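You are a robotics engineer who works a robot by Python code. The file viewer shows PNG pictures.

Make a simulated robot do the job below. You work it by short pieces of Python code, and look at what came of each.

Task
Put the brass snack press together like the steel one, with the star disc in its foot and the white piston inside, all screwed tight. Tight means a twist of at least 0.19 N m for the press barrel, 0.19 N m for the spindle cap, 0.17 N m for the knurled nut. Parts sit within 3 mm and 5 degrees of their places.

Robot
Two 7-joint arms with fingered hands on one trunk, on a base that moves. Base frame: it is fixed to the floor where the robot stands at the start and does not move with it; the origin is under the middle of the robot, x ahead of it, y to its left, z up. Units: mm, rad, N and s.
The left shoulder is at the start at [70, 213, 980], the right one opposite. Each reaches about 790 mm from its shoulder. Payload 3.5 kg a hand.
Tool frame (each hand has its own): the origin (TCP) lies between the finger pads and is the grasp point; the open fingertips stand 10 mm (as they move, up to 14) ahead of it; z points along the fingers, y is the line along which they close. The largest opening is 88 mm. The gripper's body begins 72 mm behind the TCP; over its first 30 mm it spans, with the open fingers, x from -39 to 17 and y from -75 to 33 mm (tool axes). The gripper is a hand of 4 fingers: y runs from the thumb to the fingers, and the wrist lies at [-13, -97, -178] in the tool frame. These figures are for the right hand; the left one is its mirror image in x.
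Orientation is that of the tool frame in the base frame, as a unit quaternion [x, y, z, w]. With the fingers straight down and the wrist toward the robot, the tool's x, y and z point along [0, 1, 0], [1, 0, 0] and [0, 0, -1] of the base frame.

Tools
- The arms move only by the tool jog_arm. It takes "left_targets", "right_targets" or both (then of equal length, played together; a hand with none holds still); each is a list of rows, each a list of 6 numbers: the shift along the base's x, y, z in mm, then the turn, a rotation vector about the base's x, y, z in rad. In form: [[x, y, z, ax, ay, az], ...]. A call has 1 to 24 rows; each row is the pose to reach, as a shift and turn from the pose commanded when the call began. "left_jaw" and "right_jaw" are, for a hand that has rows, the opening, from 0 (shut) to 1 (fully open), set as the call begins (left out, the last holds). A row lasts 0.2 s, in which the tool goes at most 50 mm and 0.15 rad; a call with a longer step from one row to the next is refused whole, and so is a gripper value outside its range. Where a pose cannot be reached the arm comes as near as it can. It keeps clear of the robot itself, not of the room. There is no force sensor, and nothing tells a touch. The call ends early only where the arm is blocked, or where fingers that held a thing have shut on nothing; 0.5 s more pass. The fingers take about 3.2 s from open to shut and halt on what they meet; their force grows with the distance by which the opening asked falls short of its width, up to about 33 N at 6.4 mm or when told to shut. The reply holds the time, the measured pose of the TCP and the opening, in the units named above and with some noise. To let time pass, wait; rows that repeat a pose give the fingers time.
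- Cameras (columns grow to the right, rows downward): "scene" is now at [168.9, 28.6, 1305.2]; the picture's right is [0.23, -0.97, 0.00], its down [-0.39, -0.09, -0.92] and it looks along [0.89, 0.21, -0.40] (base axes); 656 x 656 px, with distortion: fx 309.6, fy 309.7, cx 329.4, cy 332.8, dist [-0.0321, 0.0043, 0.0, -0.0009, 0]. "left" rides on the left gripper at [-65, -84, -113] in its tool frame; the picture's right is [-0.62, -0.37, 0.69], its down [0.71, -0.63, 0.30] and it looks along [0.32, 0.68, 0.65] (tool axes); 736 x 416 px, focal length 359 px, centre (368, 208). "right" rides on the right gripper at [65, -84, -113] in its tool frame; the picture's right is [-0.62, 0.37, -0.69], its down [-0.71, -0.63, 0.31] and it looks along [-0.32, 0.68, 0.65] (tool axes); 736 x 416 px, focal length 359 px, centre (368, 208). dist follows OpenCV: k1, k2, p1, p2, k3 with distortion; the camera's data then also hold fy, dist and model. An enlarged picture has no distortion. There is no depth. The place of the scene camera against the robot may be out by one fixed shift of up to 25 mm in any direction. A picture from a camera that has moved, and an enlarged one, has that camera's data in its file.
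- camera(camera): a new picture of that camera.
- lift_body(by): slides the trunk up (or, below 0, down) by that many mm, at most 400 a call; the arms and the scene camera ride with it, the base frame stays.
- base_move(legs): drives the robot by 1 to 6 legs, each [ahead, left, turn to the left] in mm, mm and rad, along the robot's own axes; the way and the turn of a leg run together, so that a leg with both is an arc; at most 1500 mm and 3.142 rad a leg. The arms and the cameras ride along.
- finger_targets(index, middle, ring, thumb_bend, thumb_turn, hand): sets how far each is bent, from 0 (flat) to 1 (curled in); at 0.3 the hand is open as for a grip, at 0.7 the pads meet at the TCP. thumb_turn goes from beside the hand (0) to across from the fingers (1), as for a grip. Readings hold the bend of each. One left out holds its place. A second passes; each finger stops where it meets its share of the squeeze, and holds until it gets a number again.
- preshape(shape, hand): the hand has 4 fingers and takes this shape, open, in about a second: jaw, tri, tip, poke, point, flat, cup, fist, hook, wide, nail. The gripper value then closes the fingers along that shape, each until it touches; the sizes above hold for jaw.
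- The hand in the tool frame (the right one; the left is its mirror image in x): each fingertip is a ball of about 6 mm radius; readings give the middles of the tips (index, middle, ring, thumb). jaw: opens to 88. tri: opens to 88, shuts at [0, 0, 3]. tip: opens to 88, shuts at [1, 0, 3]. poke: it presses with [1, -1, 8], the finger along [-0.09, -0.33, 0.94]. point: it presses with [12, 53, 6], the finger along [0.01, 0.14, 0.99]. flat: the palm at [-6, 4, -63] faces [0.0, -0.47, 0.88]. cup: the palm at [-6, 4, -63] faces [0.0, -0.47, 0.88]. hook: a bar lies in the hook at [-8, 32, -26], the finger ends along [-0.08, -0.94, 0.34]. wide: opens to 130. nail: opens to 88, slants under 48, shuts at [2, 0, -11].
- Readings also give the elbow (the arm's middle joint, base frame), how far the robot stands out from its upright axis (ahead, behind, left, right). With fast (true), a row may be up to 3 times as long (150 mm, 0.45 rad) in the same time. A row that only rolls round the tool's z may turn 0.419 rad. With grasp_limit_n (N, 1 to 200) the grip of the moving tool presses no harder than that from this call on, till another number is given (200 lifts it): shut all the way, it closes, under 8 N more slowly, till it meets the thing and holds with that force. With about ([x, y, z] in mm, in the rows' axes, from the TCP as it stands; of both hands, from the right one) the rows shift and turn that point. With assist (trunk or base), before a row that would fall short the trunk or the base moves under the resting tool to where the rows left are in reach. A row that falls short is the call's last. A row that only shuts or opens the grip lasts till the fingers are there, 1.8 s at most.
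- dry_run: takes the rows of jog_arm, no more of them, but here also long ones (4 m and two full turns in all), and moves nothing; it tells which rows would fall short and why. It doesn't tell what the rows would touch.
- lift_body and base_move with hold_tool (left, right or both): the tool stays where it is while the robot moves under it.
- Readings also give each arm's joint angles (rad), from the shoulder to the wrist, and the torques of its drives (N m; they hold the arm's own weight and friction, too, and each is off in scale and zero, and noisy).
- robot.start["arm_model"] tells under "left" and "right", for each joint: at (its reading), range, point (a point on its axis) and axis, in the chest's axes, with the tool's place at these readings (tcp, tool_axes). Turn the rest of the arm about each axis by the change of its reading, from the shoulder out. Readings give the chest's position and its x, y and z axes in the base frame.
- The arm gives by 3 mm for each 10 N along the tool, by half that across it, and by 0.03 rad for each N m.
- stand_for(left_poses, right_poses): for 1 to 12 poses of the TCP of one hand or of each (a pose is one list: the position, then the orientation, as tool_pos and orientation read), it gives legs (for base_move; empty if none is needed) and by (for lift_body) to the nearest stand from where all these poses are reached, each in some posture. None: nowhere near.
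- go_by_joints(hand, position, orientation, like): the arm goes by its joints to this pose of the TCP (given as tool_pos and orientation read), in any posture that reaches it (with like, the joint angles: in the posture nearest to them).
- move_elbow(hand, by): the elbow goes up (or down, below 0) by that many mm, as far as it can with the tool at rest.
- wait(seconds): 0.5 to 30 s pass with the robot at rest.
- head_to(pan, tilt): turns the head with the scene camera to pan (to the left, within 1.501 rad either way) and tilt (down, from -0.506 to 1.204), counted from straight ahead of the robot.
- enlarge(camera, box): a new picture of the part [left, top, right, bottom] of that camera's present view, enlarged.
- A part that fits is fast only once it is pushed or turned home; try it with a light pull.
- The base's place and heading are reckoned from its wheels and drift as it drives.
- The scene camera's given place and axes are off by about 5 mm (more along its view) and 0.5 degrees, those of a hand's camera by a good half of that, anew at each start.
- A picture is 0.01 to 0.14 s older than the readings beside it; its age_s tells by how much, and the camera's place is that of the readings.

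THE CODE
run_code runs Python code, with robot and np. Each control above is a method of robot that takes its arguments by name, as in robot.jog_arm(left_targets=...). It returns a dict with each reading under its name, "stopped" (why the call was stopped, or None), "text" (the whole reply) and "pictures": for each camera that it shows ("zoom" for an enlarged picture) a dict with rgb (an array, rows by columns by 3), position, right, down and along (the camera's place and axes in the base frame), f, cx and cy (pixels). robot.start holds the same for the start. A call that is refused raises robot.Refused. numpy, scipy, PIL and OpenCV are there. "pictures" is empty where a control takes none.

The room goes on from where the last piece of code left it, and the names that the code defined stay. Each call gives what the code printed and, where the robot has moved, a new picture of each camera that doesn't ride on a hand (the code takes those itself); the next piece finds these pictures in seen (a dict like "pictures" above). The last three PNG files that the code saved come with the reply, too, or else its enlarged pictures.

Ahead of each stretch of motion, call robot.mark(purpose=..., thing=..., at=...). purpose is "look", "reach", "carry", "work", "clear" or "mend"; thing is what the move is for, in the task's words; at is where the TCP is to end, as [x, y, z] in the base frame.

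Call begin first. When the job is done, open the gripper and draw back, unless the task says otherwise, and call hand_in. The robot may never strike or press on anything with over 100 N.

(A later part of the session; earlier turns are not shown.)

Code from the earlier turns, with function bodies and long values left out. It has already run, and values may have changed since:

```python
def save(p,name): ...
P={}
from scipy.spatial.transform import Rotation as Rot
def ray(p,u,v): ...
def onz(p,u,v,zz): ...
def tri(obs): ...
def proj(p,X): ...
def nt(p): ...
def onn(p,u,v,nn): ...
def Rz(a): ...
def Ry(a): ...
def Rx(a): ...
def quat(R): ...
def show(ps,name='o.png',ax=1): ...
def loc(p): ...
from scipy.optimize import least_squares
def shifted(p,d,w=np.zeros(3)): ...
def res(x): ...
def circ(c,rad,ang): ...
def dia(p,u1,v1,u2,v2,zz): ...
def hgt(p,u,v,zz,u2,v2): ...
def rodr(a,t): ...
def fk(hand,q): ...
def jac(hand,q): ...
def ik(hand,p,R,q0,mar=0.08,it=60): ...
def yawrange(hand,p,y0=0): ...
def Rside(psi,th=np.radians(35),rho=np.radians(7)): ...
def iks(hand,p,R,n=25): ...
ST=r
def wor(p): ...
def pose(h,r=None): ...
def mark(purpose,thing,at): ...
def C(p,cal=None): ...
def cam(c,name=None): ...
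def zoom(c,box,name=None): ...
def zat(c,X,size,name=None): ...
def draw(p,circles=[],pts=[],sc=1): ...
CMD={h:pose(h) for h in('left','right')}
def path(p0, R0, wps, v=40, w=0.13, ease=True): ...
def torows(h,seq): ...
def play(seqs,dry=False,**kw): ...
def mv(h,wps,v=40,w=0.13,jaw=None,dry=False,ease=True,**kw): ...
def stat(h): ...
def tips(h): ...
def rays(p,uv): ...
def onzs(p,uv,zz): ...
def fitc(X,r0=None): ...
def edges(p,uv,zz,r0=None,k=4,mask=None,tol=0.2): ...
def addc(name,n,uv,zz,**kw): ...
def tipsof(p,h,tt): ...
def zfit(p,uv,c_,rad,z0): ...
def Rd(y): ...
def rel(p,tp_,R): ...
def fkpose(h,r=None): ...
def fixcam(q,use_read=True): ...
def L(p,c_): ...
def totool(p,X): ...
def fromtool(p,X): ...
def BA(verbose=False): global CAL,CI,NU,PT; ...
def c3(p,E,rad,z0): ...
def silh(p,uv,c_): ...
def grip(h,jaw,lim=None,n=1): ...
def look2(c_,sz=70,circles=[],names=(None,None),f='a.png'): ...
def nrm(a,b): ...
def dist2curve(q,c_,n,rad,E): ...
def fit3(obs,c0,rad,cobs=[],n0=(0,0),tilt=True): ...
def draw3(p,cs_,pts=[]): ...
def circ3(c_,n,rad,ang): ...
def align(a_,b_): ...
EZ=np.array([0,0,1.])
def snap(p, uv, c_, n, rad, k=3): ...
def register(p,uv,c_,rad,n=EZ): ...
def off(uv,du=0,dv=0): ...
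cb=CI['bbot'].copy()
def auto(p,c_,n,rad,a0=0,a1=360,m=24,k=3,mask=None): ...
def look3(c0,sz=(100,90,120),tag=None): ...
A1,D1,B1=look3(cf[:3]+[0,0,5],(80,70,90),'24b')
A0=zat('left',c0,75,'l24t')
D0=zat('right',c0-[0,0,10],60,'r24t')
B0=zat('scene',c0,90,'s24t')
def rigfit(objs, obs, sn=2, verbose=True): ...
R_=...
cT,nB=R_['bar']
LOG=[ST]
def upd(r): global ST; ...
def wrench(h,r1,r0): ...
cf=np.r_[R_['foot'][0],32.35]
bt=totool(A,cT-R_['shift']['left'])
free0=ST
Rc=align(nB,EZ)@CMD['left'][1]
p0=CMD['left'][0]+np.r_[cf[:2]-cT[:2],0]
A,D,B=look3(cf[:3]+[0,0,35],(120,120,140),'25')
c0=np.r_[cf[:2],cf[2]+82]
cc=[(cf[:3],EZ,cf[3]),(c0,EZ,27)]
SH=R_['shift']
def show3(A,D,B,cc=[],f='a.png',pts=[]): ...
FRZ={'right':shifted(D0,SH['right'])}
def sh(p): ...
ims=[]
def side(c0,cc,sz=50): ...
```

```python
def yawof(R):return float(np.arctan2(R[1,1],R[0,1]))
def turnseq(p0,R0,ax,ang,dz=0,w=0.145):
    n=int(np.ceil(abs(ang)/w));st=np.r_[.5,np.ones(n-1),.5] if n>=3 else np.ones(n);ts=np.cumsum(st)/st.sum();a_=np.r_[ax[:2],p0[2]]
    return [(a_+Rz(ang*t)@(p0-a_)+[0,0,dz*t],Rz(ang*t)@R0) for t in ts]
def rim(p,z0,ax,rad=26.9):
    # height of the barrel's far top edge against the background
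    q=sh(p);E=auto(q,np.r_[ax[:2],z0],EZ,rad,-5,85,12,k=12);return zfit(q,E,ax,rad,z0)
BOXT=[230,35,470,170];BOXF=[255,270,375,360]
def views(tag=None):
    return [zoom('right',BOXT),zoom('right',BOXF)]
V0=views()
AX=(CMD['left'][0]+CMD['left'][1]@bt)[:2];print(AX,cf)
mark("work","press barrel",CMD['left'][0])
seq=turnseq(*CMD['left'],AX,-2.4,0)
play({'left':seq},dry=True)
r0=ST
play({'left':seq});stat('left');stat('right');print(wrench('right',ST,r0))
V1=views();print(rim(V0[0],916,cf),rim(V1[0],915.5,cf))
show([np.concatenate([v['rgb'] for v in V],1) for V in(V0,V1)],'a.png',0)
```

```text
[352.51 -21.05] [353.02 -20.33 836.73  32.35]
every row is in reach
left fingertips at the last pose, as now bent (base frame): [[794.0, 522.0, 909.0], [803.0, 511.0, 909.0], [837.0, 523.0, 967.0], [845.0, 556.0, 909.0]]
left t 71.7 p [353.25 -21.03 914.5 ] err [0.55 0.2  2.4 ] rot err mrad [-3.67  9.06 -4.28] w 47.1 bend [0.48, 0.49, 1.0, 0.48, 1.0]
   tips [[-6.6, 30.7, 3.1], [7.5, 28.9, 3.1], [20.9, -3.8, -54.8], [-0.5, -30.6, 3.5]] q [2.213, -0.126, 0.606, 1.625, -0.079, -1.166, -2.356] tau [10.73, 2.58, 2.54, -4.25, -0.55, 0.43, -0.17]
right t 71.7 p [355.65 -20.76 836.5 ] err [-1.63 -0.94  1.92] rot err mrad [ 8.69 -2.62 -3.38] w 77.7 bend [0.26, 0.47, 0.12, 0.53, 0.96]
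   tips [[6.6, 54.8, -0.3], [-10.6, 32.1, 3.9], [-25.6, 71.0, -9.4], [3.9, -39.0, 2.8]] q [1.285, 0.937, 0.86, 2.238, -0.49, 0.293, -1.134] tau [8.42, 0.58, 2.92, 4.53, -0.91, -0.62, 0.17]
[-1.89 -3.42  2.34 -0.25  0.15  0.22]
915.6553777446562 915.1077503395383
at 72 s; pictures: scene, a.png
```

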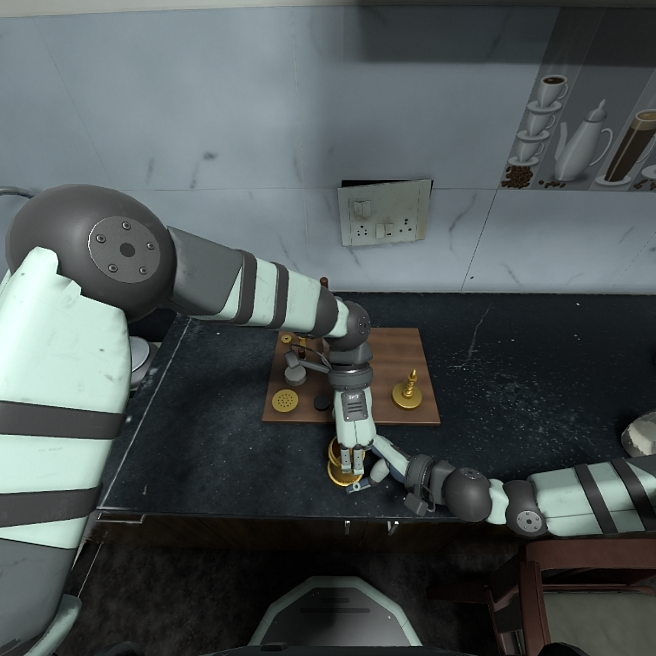

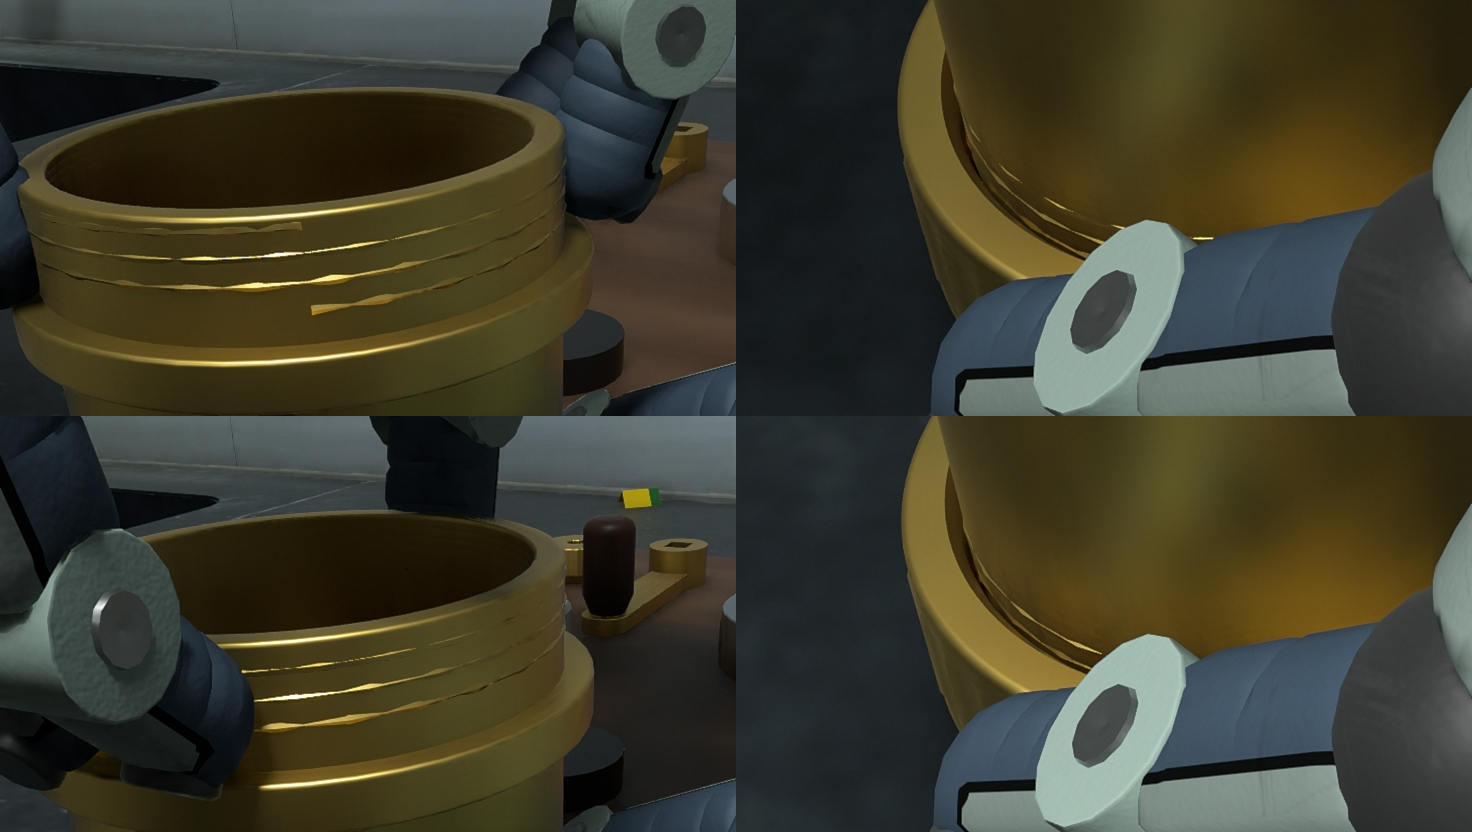

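```python
def swingback(ax,zt,y1,jaw,offy=0.5,lift=0):
    p0,R0=CMD['left'];y0=yawof(R0);y0=y0-2*np.pi if y0>1.5 else y0
    p1=np.r_[ax[:2],zt]-Rd(y1)@np.array([0,offy,0]);n=int(np.ceil(abs(y1-y0)/0.36));st=np.r_[.4,np.ones(n-1),.6];ts=np.cumsum(st)/st.sum()
    seq=[((p0+p1)/2,Rd(y0)),(p1,Rd(y0)),(p1,Rd(y0+0.02))]+[(p1,Rd(y0+0.02+(y1-y0-0.02)*t)) for t in ts]
    return play({'left':seq},left_jaw=jaw/88)
def stroke(ax,ang,dz,w=0.145):
    return play({'left':turnseq(*CMD['left'],ax,ang,dz,w)})
AX=np.array([352.6,-20.8])
mark("work","press barrel",np.r_[AX,913])
swingback(AX,914.3,-0.3,62);stat('left');rA=ST
Va=views()
grip('left',46/88,15);stat('left')
V0=views()
stroke(AX,-2.7,-2.0);stat('left');stat('right')
V1=views();print(rim(Va[0],915,cf),rim(V0[0],915,cf),rim(V1[0],914.3,cf))
show([np.concatenate([v['rgb'] for v in V],1) for V in(Va,V1)],'a.png',0)
```

```text
left t 74.6 p [353.35 -20.86 913.4 ] err [ 1.23 -0.21 -0.9 ] rot err mrad [-1.4   3.75  2.99] w 62.5 bend [0.41, 0.42, 0.95, 0.42, 0.99]
   tips [[-7.0, 36.9, 2.8], [6.7, 36.8, 2.8], [21.1, -5.8, -47.4], [0.3, -38.9, 2.7]] q [2.505, -0.199, 0.956, 2.367, 0.74, 0.349, 0.541] tau [7.51, 4.44, 1.89, -1.89, 0.4, 0.28, -0.03]
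left t 75.9 p [351.78 -20.35 914.5 ] err [-0.34  0.3   0.2 ] rot err mrad [-1.4   3.75  2.99] w 47.2 bend [0.49, 0.48, 0.98, 0.49, 1.0]
   tips [[-7.0, 28.9, 2.9], [6.5, 30.0, 2.5], [21.2, -5.9, -50.9], [0.5, -30.3, 2.8]] q [2.505, -0.201, 0.958, 2.368, 0.74, 0.349, 0.543] tau [7.59, 4.67, 1.61, -1.98, 0.47, 0.36, 0.05]
left t 80.4 p [352.77 -19.91 913.2 ] err [-0.33  0.82  0.9 ] rot err mrad [-2.18  3.35 -2.41] w 46.7 bend [0.48, 0.48, 1.0, 0.5, 1.0]
   tips [[-8.4, 29.5, 2.7], [6.5, 30.0, 2.5], [20.2, -3.4, -54.6], [-0.8, -31.5, 2.8]] q [2.227, -0.141, 0.606, 1.632, -0.066, -1.155, -2.353] tau [10.54, 2.77, 2.64, -4.39, -0.72, 0.39, -0.18]
right t 80.4 p [355.68 -20.9  836.6 ] err [-1.6  -1.08  2.02] rot err mrad [ 8.3  -3.87 -1.1 ] w 77.3 bend [0.26, 0.46, 0.12, 0.54, 0.96]
   tips [[6.6, 54.8, -0.3], [-10.6, 32.1, 3.9], [-25.6, 71.0, -9.4], [4.5, -37.9, 2.9]] q [1.288, 0.941, 0.86, 2.241, -0.487, 0.295, -1.133] tau [8.27, 0.39, 2.71, 4.48, -0.8, -0.73, 0.2]
914.9011013593997 914.8067579076837 913.6736351891474
at 80 s; pictures: scene, a.png
```

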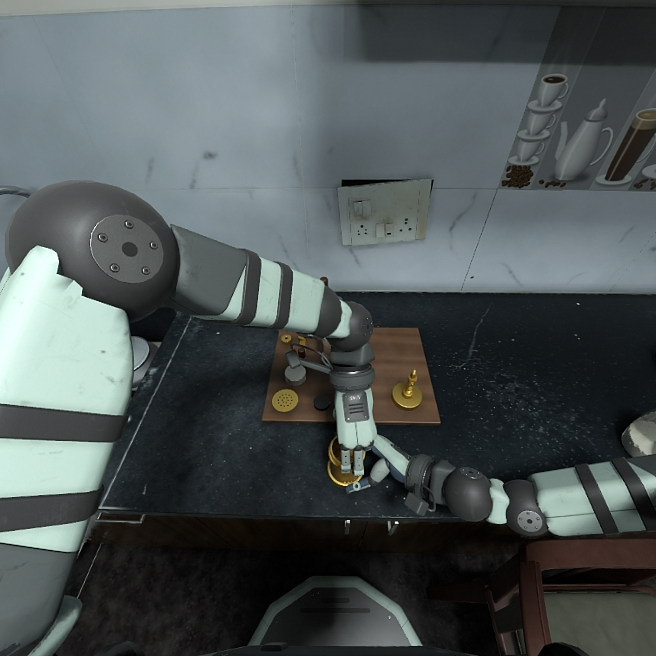

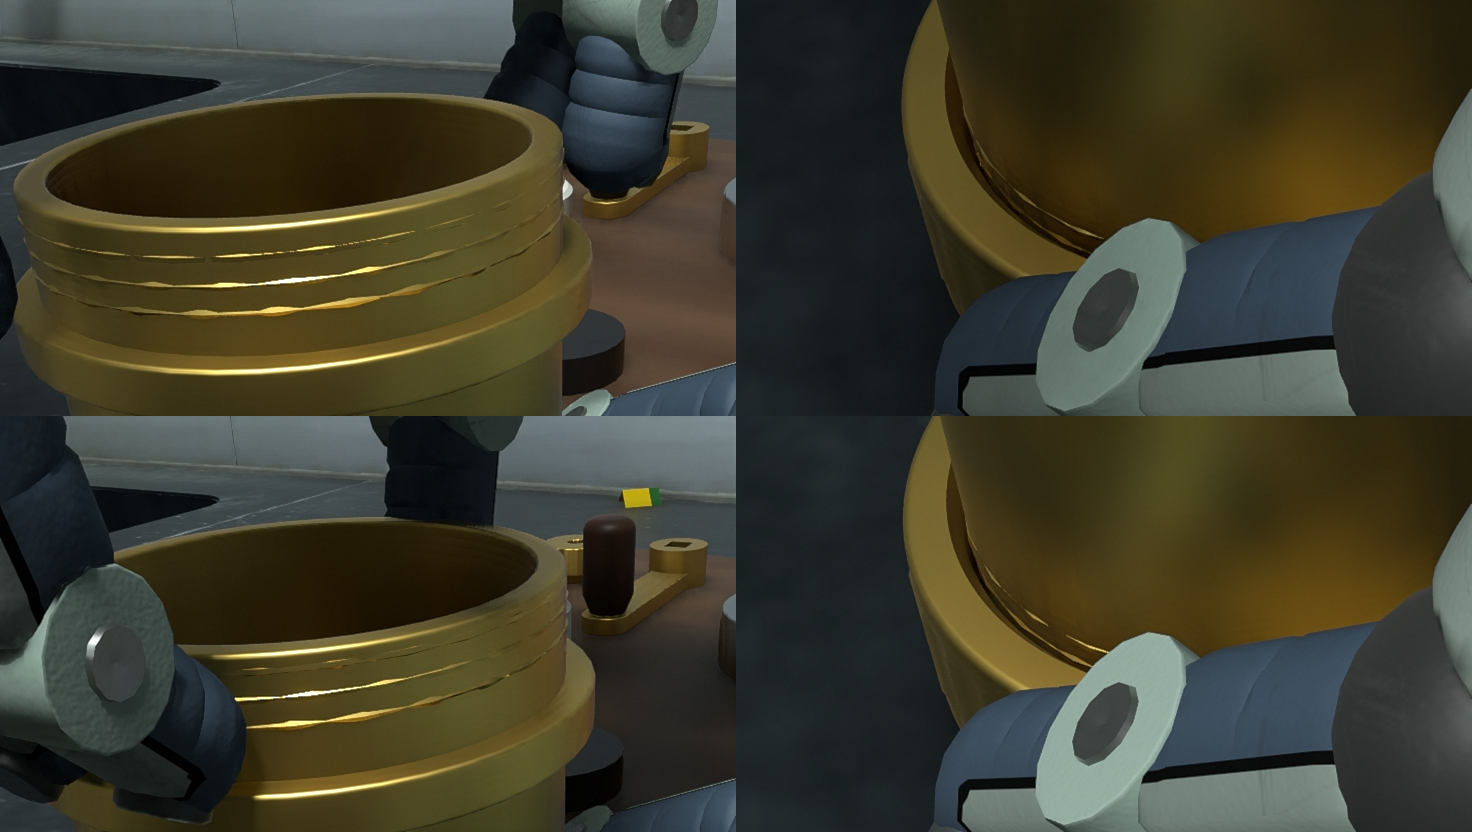

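```python
def brief():
    p,R=pose('left');print('t',ST['time'],'yaw',round(yawof(CMD['left'][1]),2),'err',p-CMD['left'][0],Rot.from_matrix(R@CMD['left'][1].T).as_rotvec()*1e3,'w',ST['left_grip_width'],'tipx',[t[0] for t in ST['left_fingertips']],'tauL',ST['left_joint torques'][3:],'tauR',ST['right_joint torques'][3:],'R',ST['right_fingertips'][1],ST['right_fingertips'][3])
swingback(AX,912.6,-0.3,62);brief()
grip('left',46/88,15);brief();VV=[views()];zs=[rim(VV[-1][0],913.7,cf)]
for i in range(3):
    stroke(AX,-0.9,-0.6);brief();VV.append(views());zs.append(rim(VV[-1][0],zs[-1]-.3,cf));print(zs)
    if ST['left_joint torques'][6]<-0.27 or zs[-2]-zs[-1]<0.15:break
show([np.concatenate([v['rgb'] for v in V],1) for V in(VV[0],VV[-1])],'a.png',0)
```

```text
t 84.1 yaw -0.3 err [ 1.73 -0.17  1.  ] [-6.1  -6.54  4.21] w 61.7 tipx [-7.4, 6.7, 21.9, -0.2] tauL [-1.65, 0.29, 0.46, 0.03] tauR [4.24, -1.0, -0.47, 0.16] R [-10.6, 32.1, 3.9] [4.5, -37.9, 2.9]
t 85.4 yaw -0.3 err [-0.15 -0.53  1.9 ] [-4.92 -3.97  1.41] w 47.0 tipx [-7.4, 7.0, 20.5, -0.1] tauL [-2.04, 0.58, 0.26, 0.01] tauR [4.14, -1.01, -0.39, 0.13] R [-10.6, 32.1, 3.9] [4.5, -37.9, 2.9]
t 87.5 yaw -1.2 err [-0.35 -0.32  2.4 ] [-2.18 -1.8   6.55] w 47.3 tipx [-7.4, 7.0, 20.8, 0.2] tauL [-2.0, -0.54, 0.34, -0.02] tauR [4.2, -0.83, -0.57, 0.13] R [-10.6, 32.1, 3.9] [4.5, -37.9, 2.9]
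[np.float64(913.6136081686107), np.float64(913.2637392335121)]
t 89.5 yaw -2.1 err [-0.53 -0.44  1.3 ] [-5.13  3.1  -6.8 ] w 47.4 tipx [-7.4, 7.0, 20.8, 0.2] tauL [-3.06, -0.71, 0.25, -0.14] tauR [4.27, -0.88, -0.59, 0.14] R [-10.6, 32.1, 3.9] [4.5, -37.9, 2.9]
[np.float64(913.6136081686107), np.float64(913.2637392335121), np.float64(913.0551471430729)]
t 91.4 yaw -3.0 err [-0.58  0.04  1.5 ] [ 3.94  4.95 -2.41] w 47.4 tipx [-7.4, 7.0, 20.8, 0.2] tauL [-4.25, -0.56, 0.36, -0.17] tauR [4.25, -0.97, -0.58, 0.16] R [-10.6, 32.1, 3.9] [4.5, -37.9, 2.9]
[np.float64(913.6136081686107), np.float64(913.2637392335121), np.float64(913.0551471430729), np.float64(912.578016580053)]
at 91 s; pictures: scene, a.png
```

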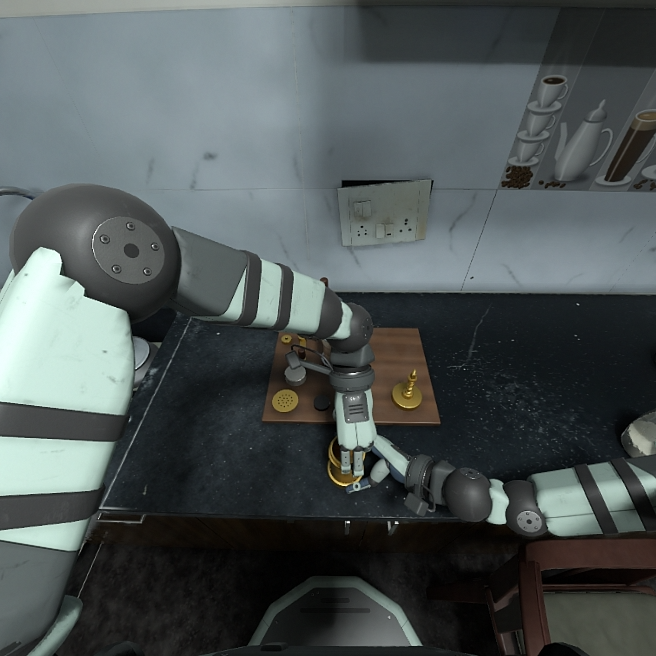

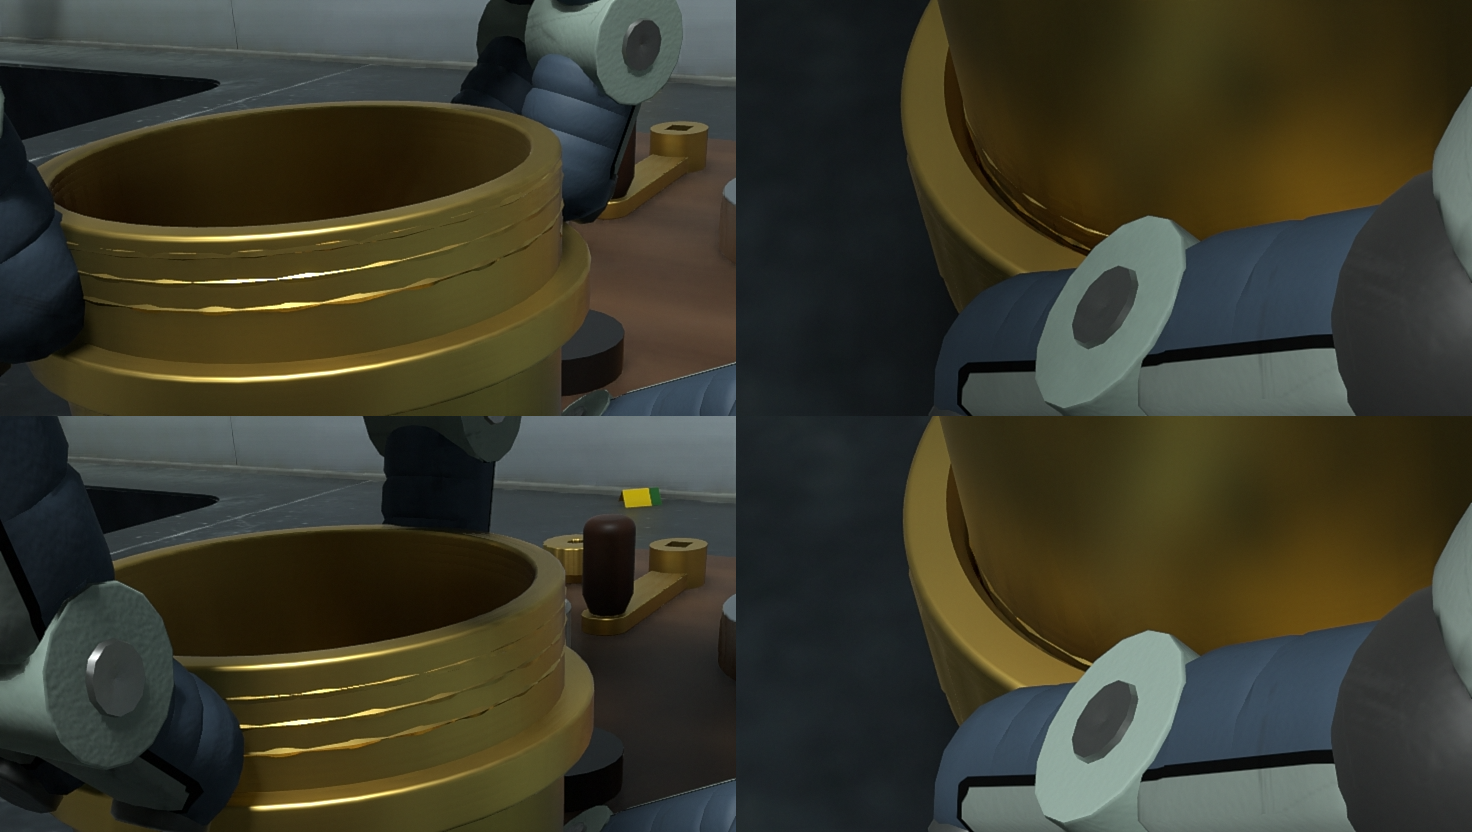

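```python
def base7():return np.interp(-yawof(CMD['left'][1]),[.3,1.2,2.1,3.0],[.02,-.04,-.13,-.17])
swingback(AX,911.0,-0.3,62);brief()
grip('left',46/88,15);brief();VV=[views()];zs=[rim(VV[-1][0],912.6,cf)]
for i in range(3):
    stroke(AX,-0.9,-0.4);brief();VV.append(views());zs.append(rim(VV[-1][0],zs[-1]-.3,cf));print(np.array(zs))
    if ST['left_joint torques'][6]-base7()<-0.12 or zs[-2]-zs[-1]<0.12:break
show([np.concatenate([v['rgb'] for v in V],1) for V in(VV[-2],VV[-1])],'a.png',0)
```

```text
t 95.9 yaw -0.3 err [-0.75  0.2  -0.6 ] [ 4.45 -0.48 -1.4 ] w 63.8 tipx [-8.6, 6.5, 20.7, -0.2] tauL [-1.96, 0.23, 0.43, -0.06] tauR [4.01, -1.11, -0.4, 0.13] R [-10.6, 32.1, 3.9] [4.5, -37.9, 2.9]
t 97.2 yaw -0.3 err [-0.26 -0.34 -0.9 ] [ 2.57 -1.18 -1.4 ] w 50.7 tipx [-6.5, 7.7, 20.5, 0.3] tauL [-0.96, 0.2, -0.02, -0.02] tauR [4.09, -1.04, -0.44, 0.18] R [-10.6, 32.1, 3.9] [4.5, -37.9, 2.9]
t 99.2 yaw -1.2 err [-0.07  0.69  0.3 ] [-4.55 -5.6  -1.5 ] w 47.6 tipx [-7.3, 8.2, 21.6, 0.3] tauL [-1.48, -0.3, -0.06, -0.07] tauR [4.36, -1.02, -0.67, 0.14] R [-10.6, 32.1, 3.9] [4.5, -37.9, 2.9]
[912.61 912.18]
t 101.2 yaw -2.1 err [-0.41  1.26  0.8 ] [ 0.36  4.46 -2.8 ] w 48.1 tipx [-7.5, 6.9, 21.6, 0.1] tauL [-2.9, -0.54, 0.29, -0.1] tauR [4.52, -0.87, -0.68, 0.14] R [-10.6, 32.1, 3.9] [4.5, -37.9, 2.9]
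[912.61 912.18 911.87]
t 103.2 yaw -3.0 err [-1.59  0.31  1.1 ] [-0.51  4.44  0.24] w 47.4 tipx [-8.4, 6.2, 21.6, -0.4] tauL [-4.14, -0.71, 0.43, -0.15] tauR [4.34, -0.89, -0.65, 0.2] R [-10.6, 32.1, 3.9] [4.5, -37.9, 2.9]
[912.61 912.18 911.87 911.66]
at 103 s; pictures: scene, a.png
```

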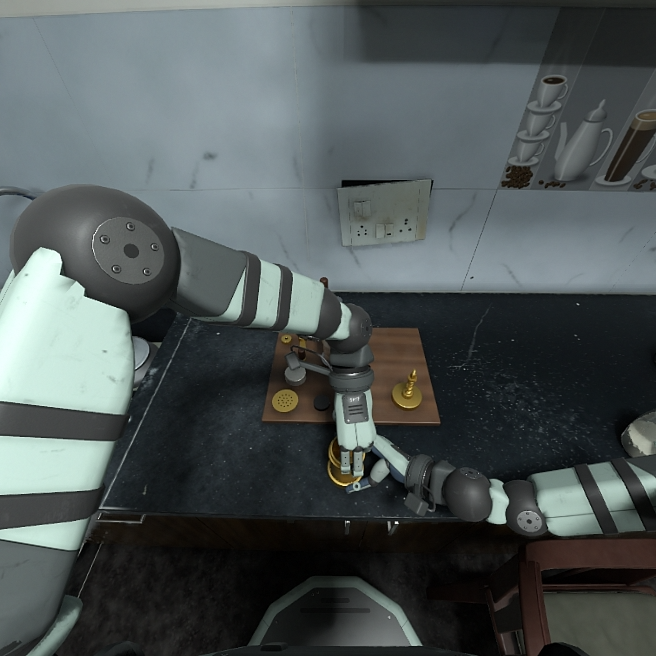

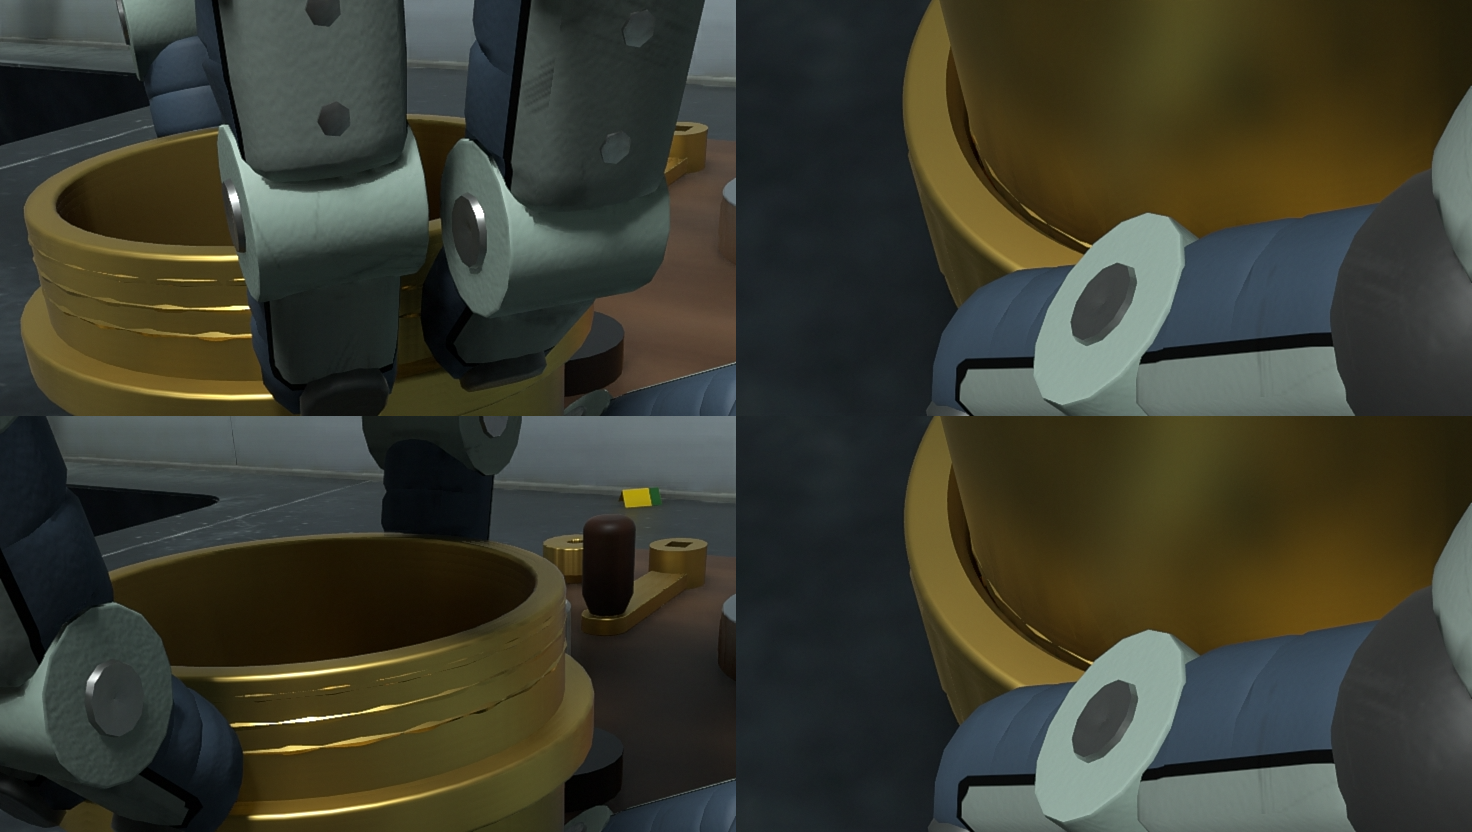

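```python
swingback(AX,910.3,-0.3,62);brief()
grip('left',45/88,18);brief();VV=[views()];zs=[rim(VV[-1][0],911.6,cf)]
for i in range(4):
    stroke(AX,-0.675,-0.3);brief();VV.append(views());zs.append(rim(VV[-1][0],zs[-1]-.3,cf));print(np.array(zs))
    if ST['left_joint torques'][6]-base7()<-0.12 or zs[-2]-zs[-1]<0.08:break
show([np.concatenate([v['rgb'] for v in V],1) for V in VV[-3:]],'a.png',0)
```

```text
t 107.0 yaw -0.3 err [-0.12 -0.67  0.6 ] [-0.7   1.87  2.99] w 63.3 tipx [-7.1, 7.1, 21.1, 0.1] tauL [-2.1, 0.42, 0.26, 0.01] tauR [4.48, -1.08, -0.59, 0.12] R [-10.6, 32.1, 3.9] [4.5, -37.9, 2.9]
t 108.3 yaw -0.3 err [-0.02 -1.08  1.1 ] [-1.87 -0.7   2.99] w 50.4 tipx [-8.5, 7.3, 20.5, -0.5] tauL [-1.28, 0.2, 0.05, 0.0] tauR [4.12, -0.95, -0.48, 0.16] R [-10.6, 32.1, 3.9] [4.5, -37.9, 2.9]
t 110.0 yaw -0.97 err [-0.8  -1.33  0.6 ] [-3.92 -4.08 -3.31] w 46.7 tipx [-6.9, 7.2, 21.4, -0.2] tauL [-2.04, -0.27, 0.27, -0.05] tauR [3.97, -1.06, -0.47, 0.1] R [-10.6, 32.1, 3.9] [4.8, -38.4, 2.7]
[911.8  911.49]
t 111.7 yaw -1.65 err [-0.63 -0.07  1.1 ] [ 0.    0.   -0.48] w 46.7 tipx [-8.7, 7.2, 21.4, 0.3] tauL [-2.36, -0.57, 0.08, -0.16] tauR [4.47, -0.91, -0.39, 0.09] R [-10.6, 32.1, 3.9] [4.8, -38.4, 2.7]
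[911.8  911.49 911.28]
t 113.3 yaw -2.33 err [-0.86  0.37  1.1 ] [-4.39  0.86 -2.14] w 46.9 tipx [-7.1, 7.2, 21.4, -0.7] tauL [-2.75, -0.78, 0.49, -0.13] tauR [4.45, -0.85, -0.83, 0.12] R [-10.6, 32.1, 3.9] [3.8, -37.7, 3.2]
[911.8  911.49 911.28 910.83]
t 115.0 yaw -3.0 err [-0.72  1.89  0.8 ] [0.66 9.97 4.71] w 45.9 tipx [-7.1, 7.2, 21.4, -0.7] tauL [-4.13, -0.82, 0.46, -0.13] tauR [4.61, -0.93, -0.56, 0.13] R [-10.6, 32.1, 3.9] [3.8, -37.7, 3.2]
[911.8  911.49 911.28 910.83 910.9 ]
at 115 s; pictures: scene, a.png
```

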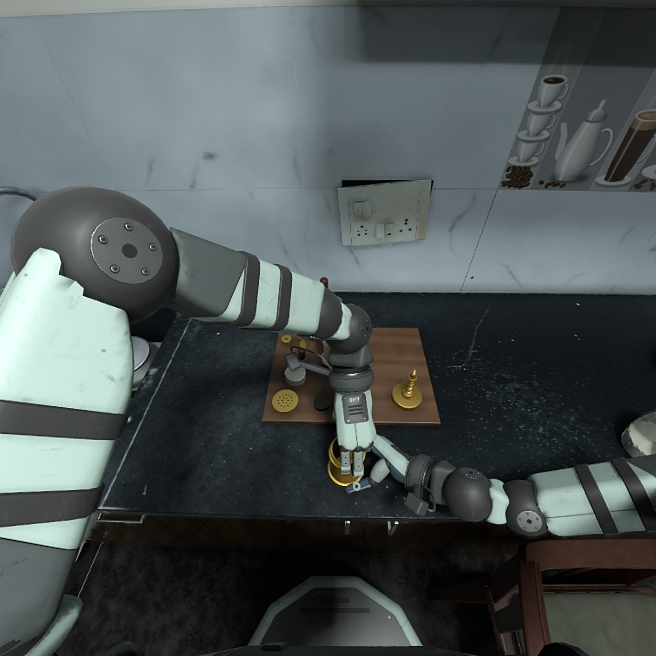

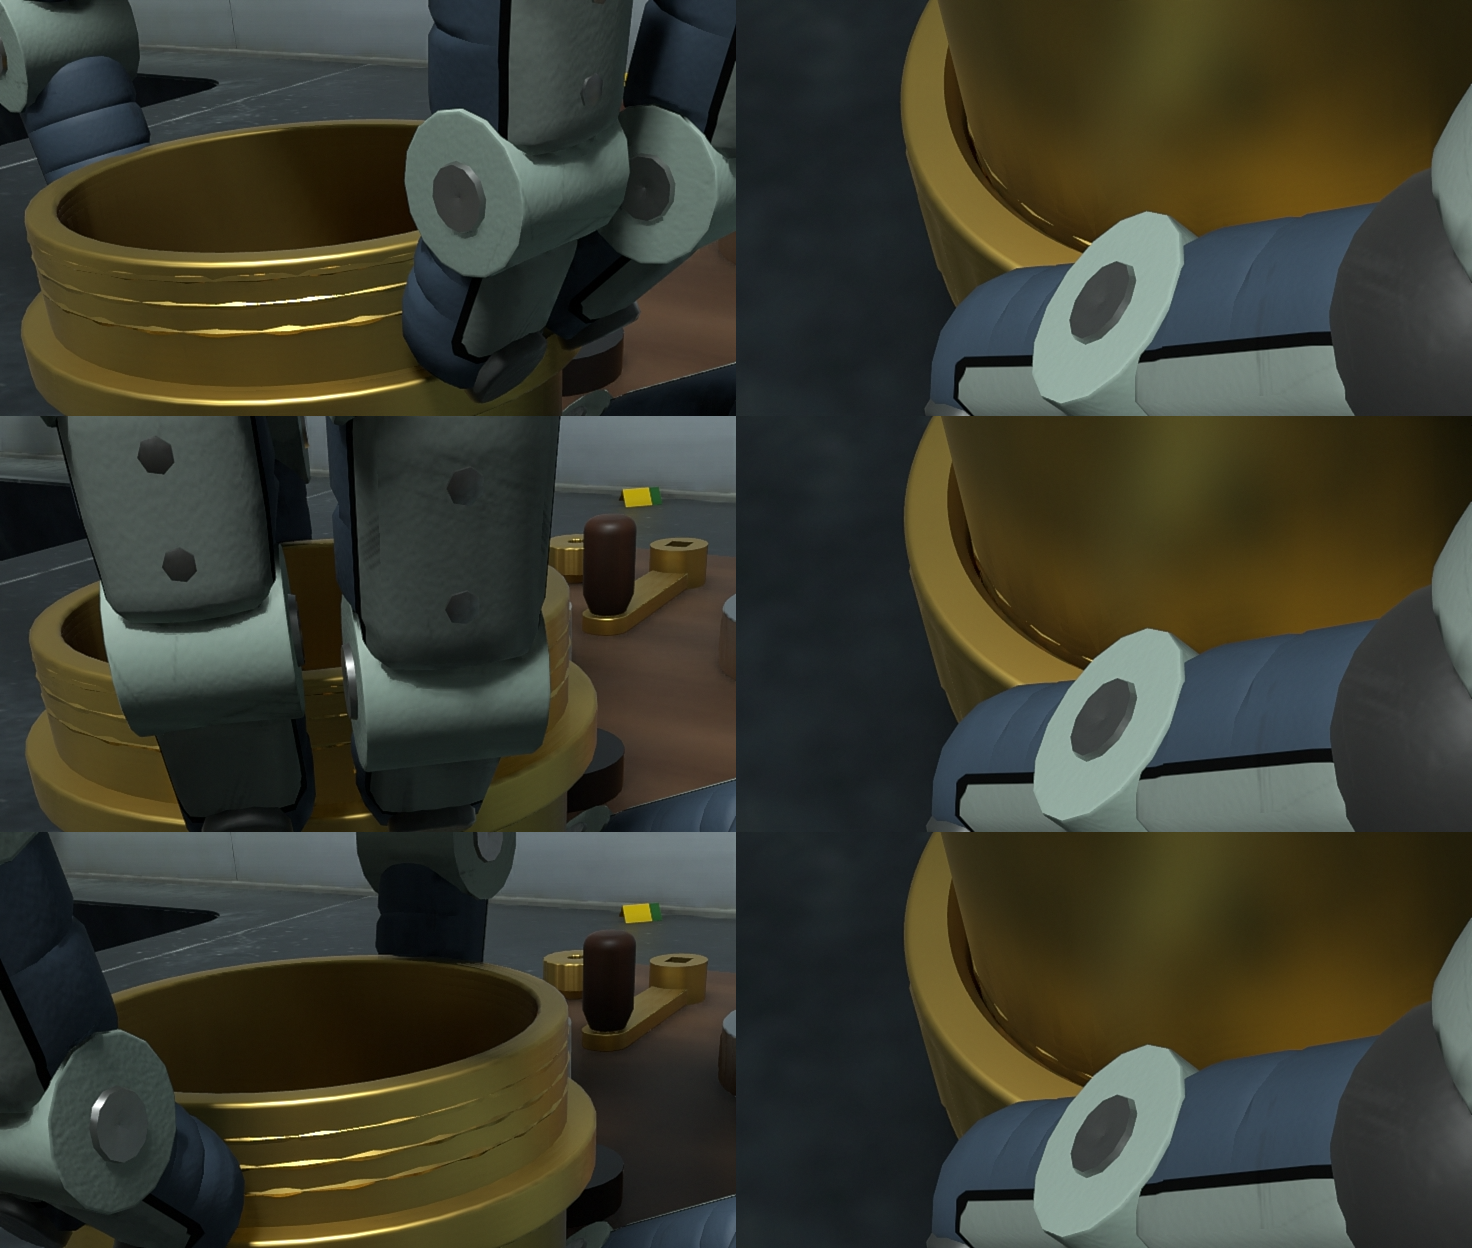

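```python
S_=PT['steel'];p=P['r11barrel']
zs_=zfit(p,[(830-736,57)],S_,30,895);zb_=zfit(p,[(1270-736,73)],cb,30,900);zf_=zfit(p,[(810-736,351)],S_,32.35,831);zb0=zfit(p,[(1190-736,360)],cb,26.9,831)
print(zs_,zf_,zb_,zb0,'barrel bottom above base in steel:',(zs_-zf_)-(zb_-zb0))
A,D,B=look3(cf[:3]+[0,0,35],(120,120,140),'26');zt=910.7
show3(A,D,B,[(np.r_[cf[:2],zt],EZ,27),(np.r_[cf[:2],zt-16],EZ,30),(cf[:3],EZ,32.35),(cf[:3]-[0,0,16],EZ,32.35)])
```

```text
900.5856133613138 830.9981413987309 900.6457908487665 831.5608827144498 barrel bottom above base in steel: 0.5025638282661475
at 115 s; pictures: a.png
```

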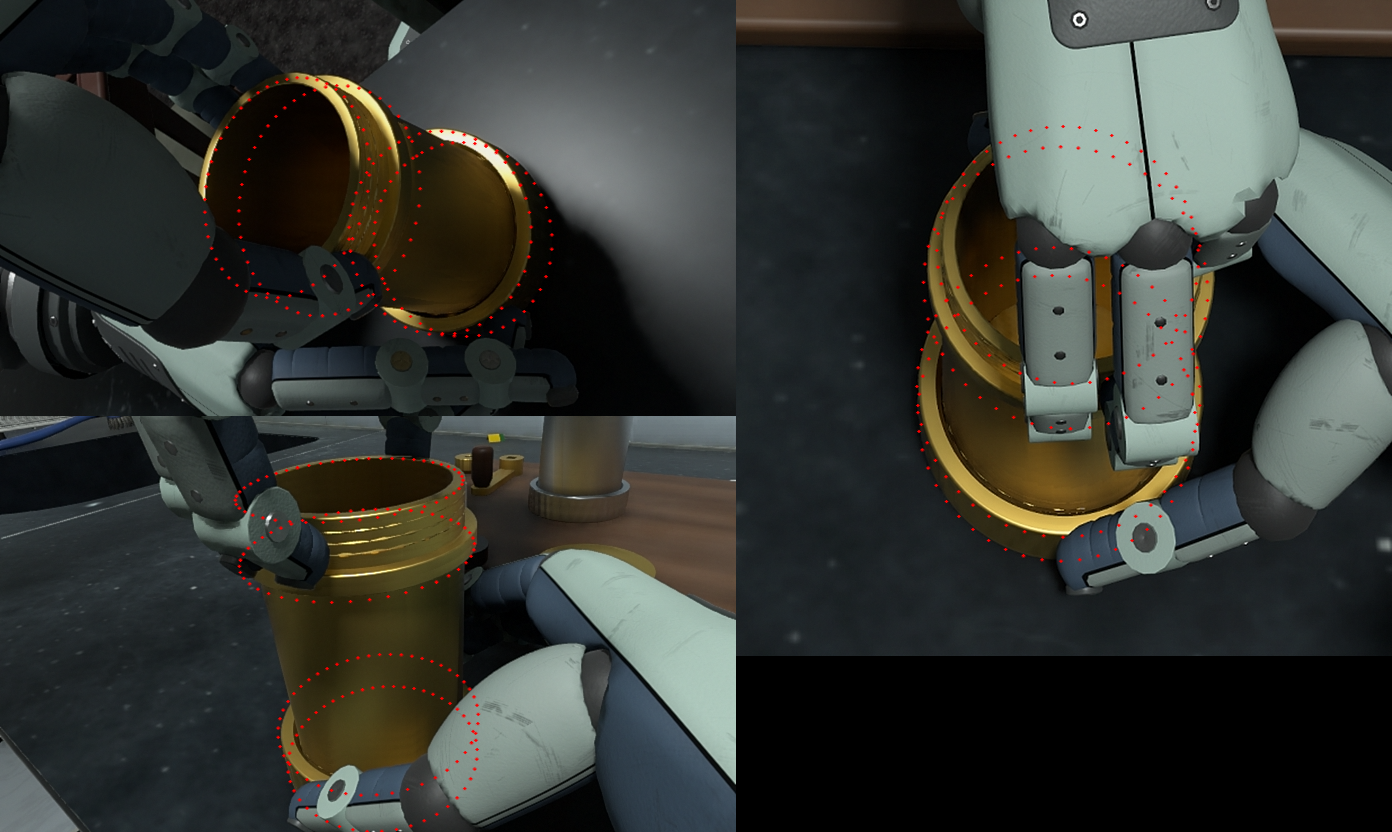

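```python
swingback(AX,909.5,-0.3,62);brief()
grip('left',45/88,18);brief();VV=[views()];zs=[rim(VV[-1][0],910.8,cf)]
for i in range(4):
    stroke(AX,-0.675,-0.3);brief();VV.append(views());zs.append(rim(VV[-1][0],zs[-1]-.3,cf));print(np.array(zs))
    if ST['left_joint torques'][6]-base7()<-0.12 or zs[-2]-zs[-1]<0.05:break
show([np.concatenate([v['rgb'] for v in V],1) for V in VV[-3:]],'a.png',0)
```

```text
t 118.7 yaw -0.3 err [-0.16 -1.11  0.7 ] [ 1.4  -3.75  0.19] w 62.8 tipx [-6.5, 7.0, 21.3, -0.3] tauL [-1.55, 0.47, 0.45, 0.0] tauR [4.35, -0.9, -0.44, 0.15] R [-10.6, 32.1, 3.9] [3.8, -37.7, 3.2]
t 120.0 yaw -0.3 err [-0.21 -1.2   1.  ] [ 2.09 -5.63 -2.62] w 49.3 tipx [-7.0, 7.1, 21.1, 0.3] tauL [-1.18, 0.11, 0.15, 0.03] tauR [4.16, -1.02, -0.41, 0.13] R [-10.6, 32.1, 3.9] [3.8, -37.7, 3.2]
t 121.7 yaw -0.97 err [-0.57 -0.77  1.1 ] [-3.96 -2.08  3.9 ] w 47.0 tipx [-7.3, 6.9, 21.0, 0.3] tauL [-1.75, -0.37, 0.09, 0.03] tauR [3.96, -1.13, -0.43, 0.17] R [-10.6, 32.1, 3.9] [3.8, -37.7, 3.2]
[910.9  910.61]
t 123.3 yaw -1.65 err [-1.44 -0.04  1.  ] [-6.95 -1.92 -2.42] w 46.9 tipx [-7.6, 6.9, 21.0, 0.3] tauL [-1.79, -0.61, 0.17, -0.07] tauR [4.6, -0.87, -0.72, 0.15] R [-10.6, 32.1, 3.9] [3.8, -37.7, 3.2]
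[910.9  910.61 910.43]
t 125.0 yaw -2.33 err [-1.86  0.28  0.8 ] [-6.34  4.88 -0.15] w 47.9 tipx [-6.7, 6.9, 21.0, -0.7] tauL [-2.84, -0.66, 0.22, -0.13] tauR [4.46, -0.89, -0.67, 0.17] R [-10.6, 32.1, 3.9] [3.8, -37.7, 3.2]
[910.9  910.61 910.43 910.27]
t 126.8 yaw -3.0 err [ 0.51 -0.29  1.3 ] [-3.27  5.03  6.53] w 46.6 tipx [-7.1, 8.5, 21.0, -3.3] tauL [-2.83, -0.52, -0.14, -0.28] tauR [5.14, -0.67, -0.9, 0.13] R [-9.8, 31.1, 4.9] [5.0, -38.3, 3.2]
[910.9  910.61 910.43 910.27 910.18]
at 127 s; pictures: scene, a.png
```

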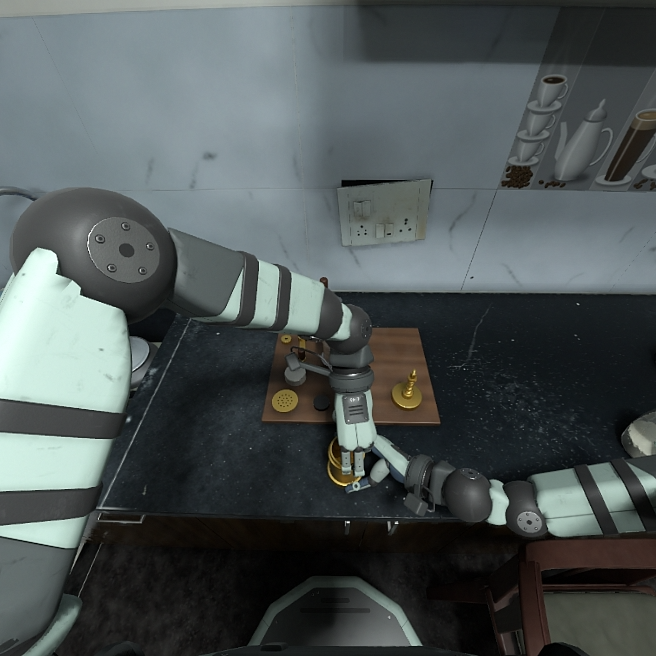

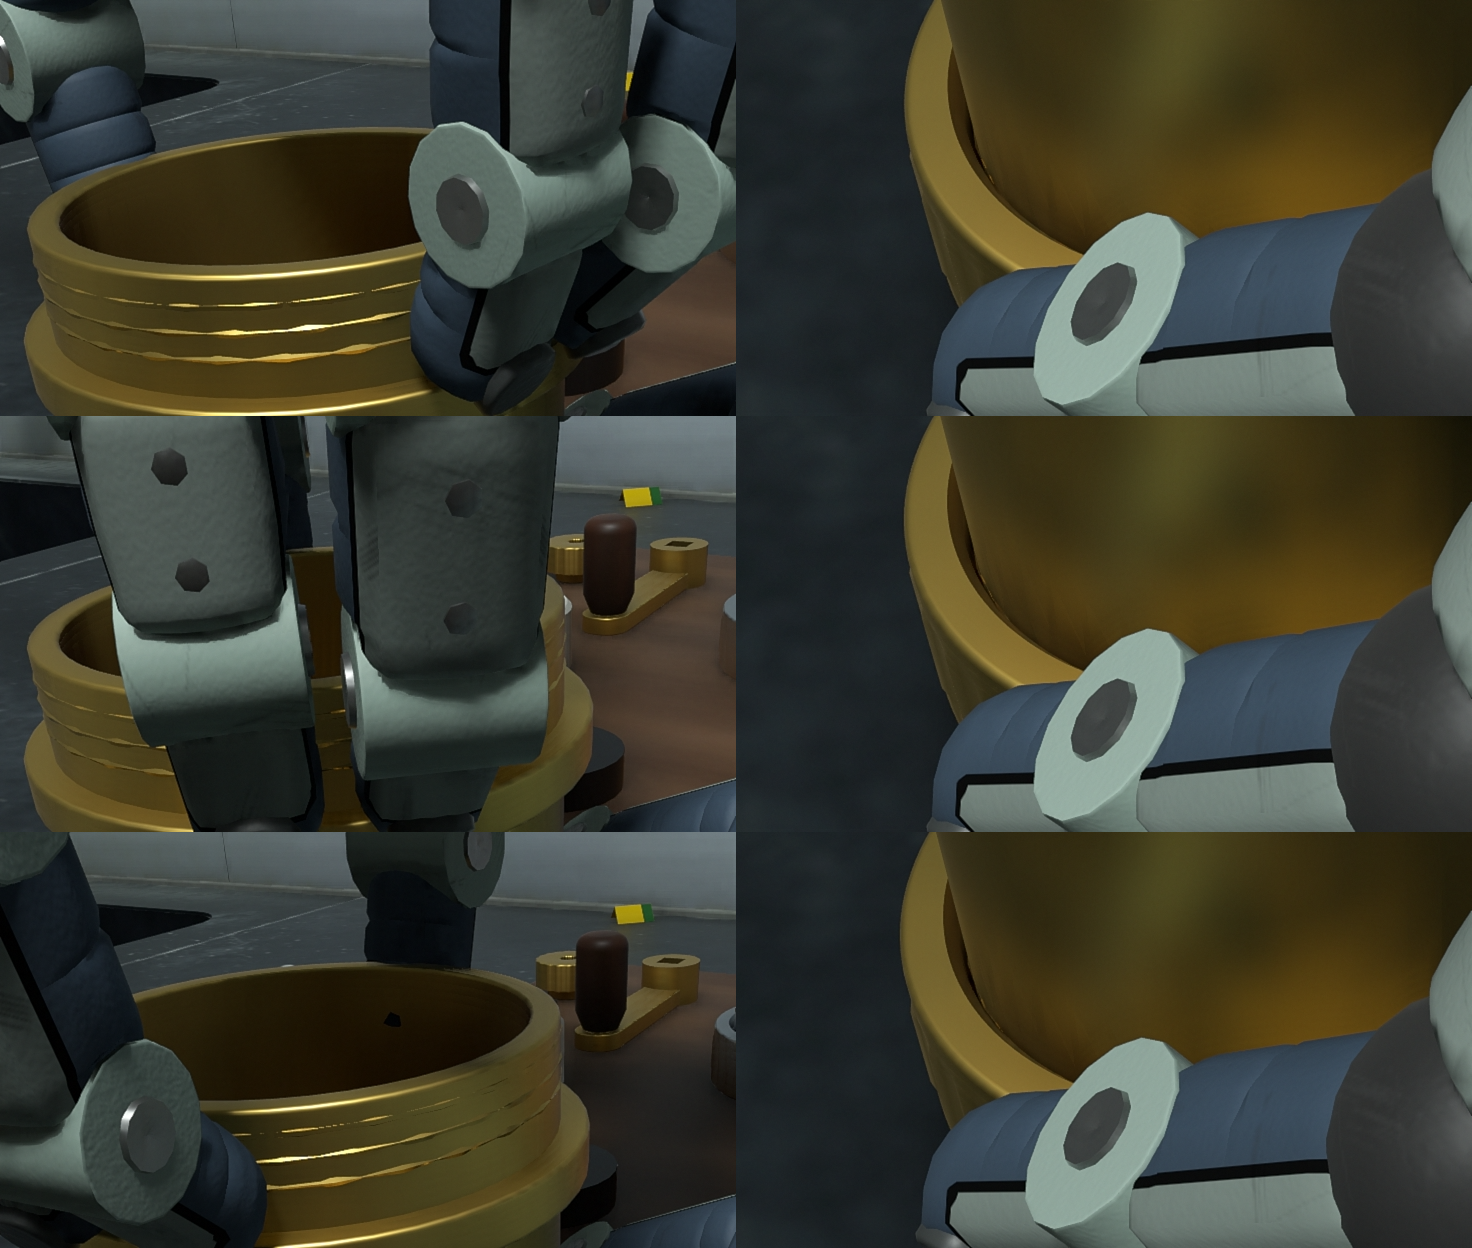

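```python
def base7():
    y=-yawof(CMD['left'][1]);y=y+2*np.pi if y<-1.5 else y
    return np.interp(y,[.3,1.2,2.1,3.0,3.4],[.01,-.04,-.12,-.16,-.16])
free3=[x for x in LOG if abs(x['left_joint angles'][5]+1.16)<0.06 and x['time']<120];print(len(free3))
avg=lambda rs:{k:np.mean([x[k] for x in rs],0) for k in('left_joint torques','right_joint torques')}
F3=avg(free3);FR=avg([x for x in LOG if 72<x['time']<125.5])
print(wrench('left',ST,F3),wrench('right',ST,FR))
Bq=[zat('scene',cf[:3]+[-20,0,0],75)]
seq=turnseq(*CMD['left'],AX,-0.25,-0.8,0.07);play({'left':seq},dry=True)
play({'left':seq},grasp_limit_n=25,left_jaw=41/88);brief();VV.append(views())
print(wrench('left',ST,F3),wrench('right',ST,FR))
Bq.append(zat('scene',cf[:3]+[-20,0,0],75))
show([np.concatenate([v['rgb'] for v in V],1) for V in VV[-2:]],'a.png',0);show(Bq,'b.png')
```

```text
5
[-2.09  2.7   0.11 -0.06 -0.13 -0.22] [-1.28  2.85 -0.59 -0.   -0.05 -0.04]
every row is in reach
left fingertips at the last pose, as now bent (base frame): [[791.0, 529.0, 904.0], [798.0, 515.0, 904.0], [832.0, 518.0, 962.0], [847.0, 551.0, 904.0]]
t 128.2 yaw 3.03 err [-1.73 -0.54  1.3 ] [-3.5   7.2   8.46] w 46.1 tipx [-7.7, 7.6, 21.0, -0.6] tauL [-3.3, -0.2, 0.27, -0.34] tauR [5.34, -0.61, -1.05, 0.09] R [-10.6, 32.7, 4.4] [5.9, -39.0, 3.3]
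[ 0.73  4.25 -2.53 -0.22  0.01 -0.18] [-1.18  3.01 -0.27 -0.02 -0.03  0.12]
at 128 s; pictures: scene, a.png, b.png
```

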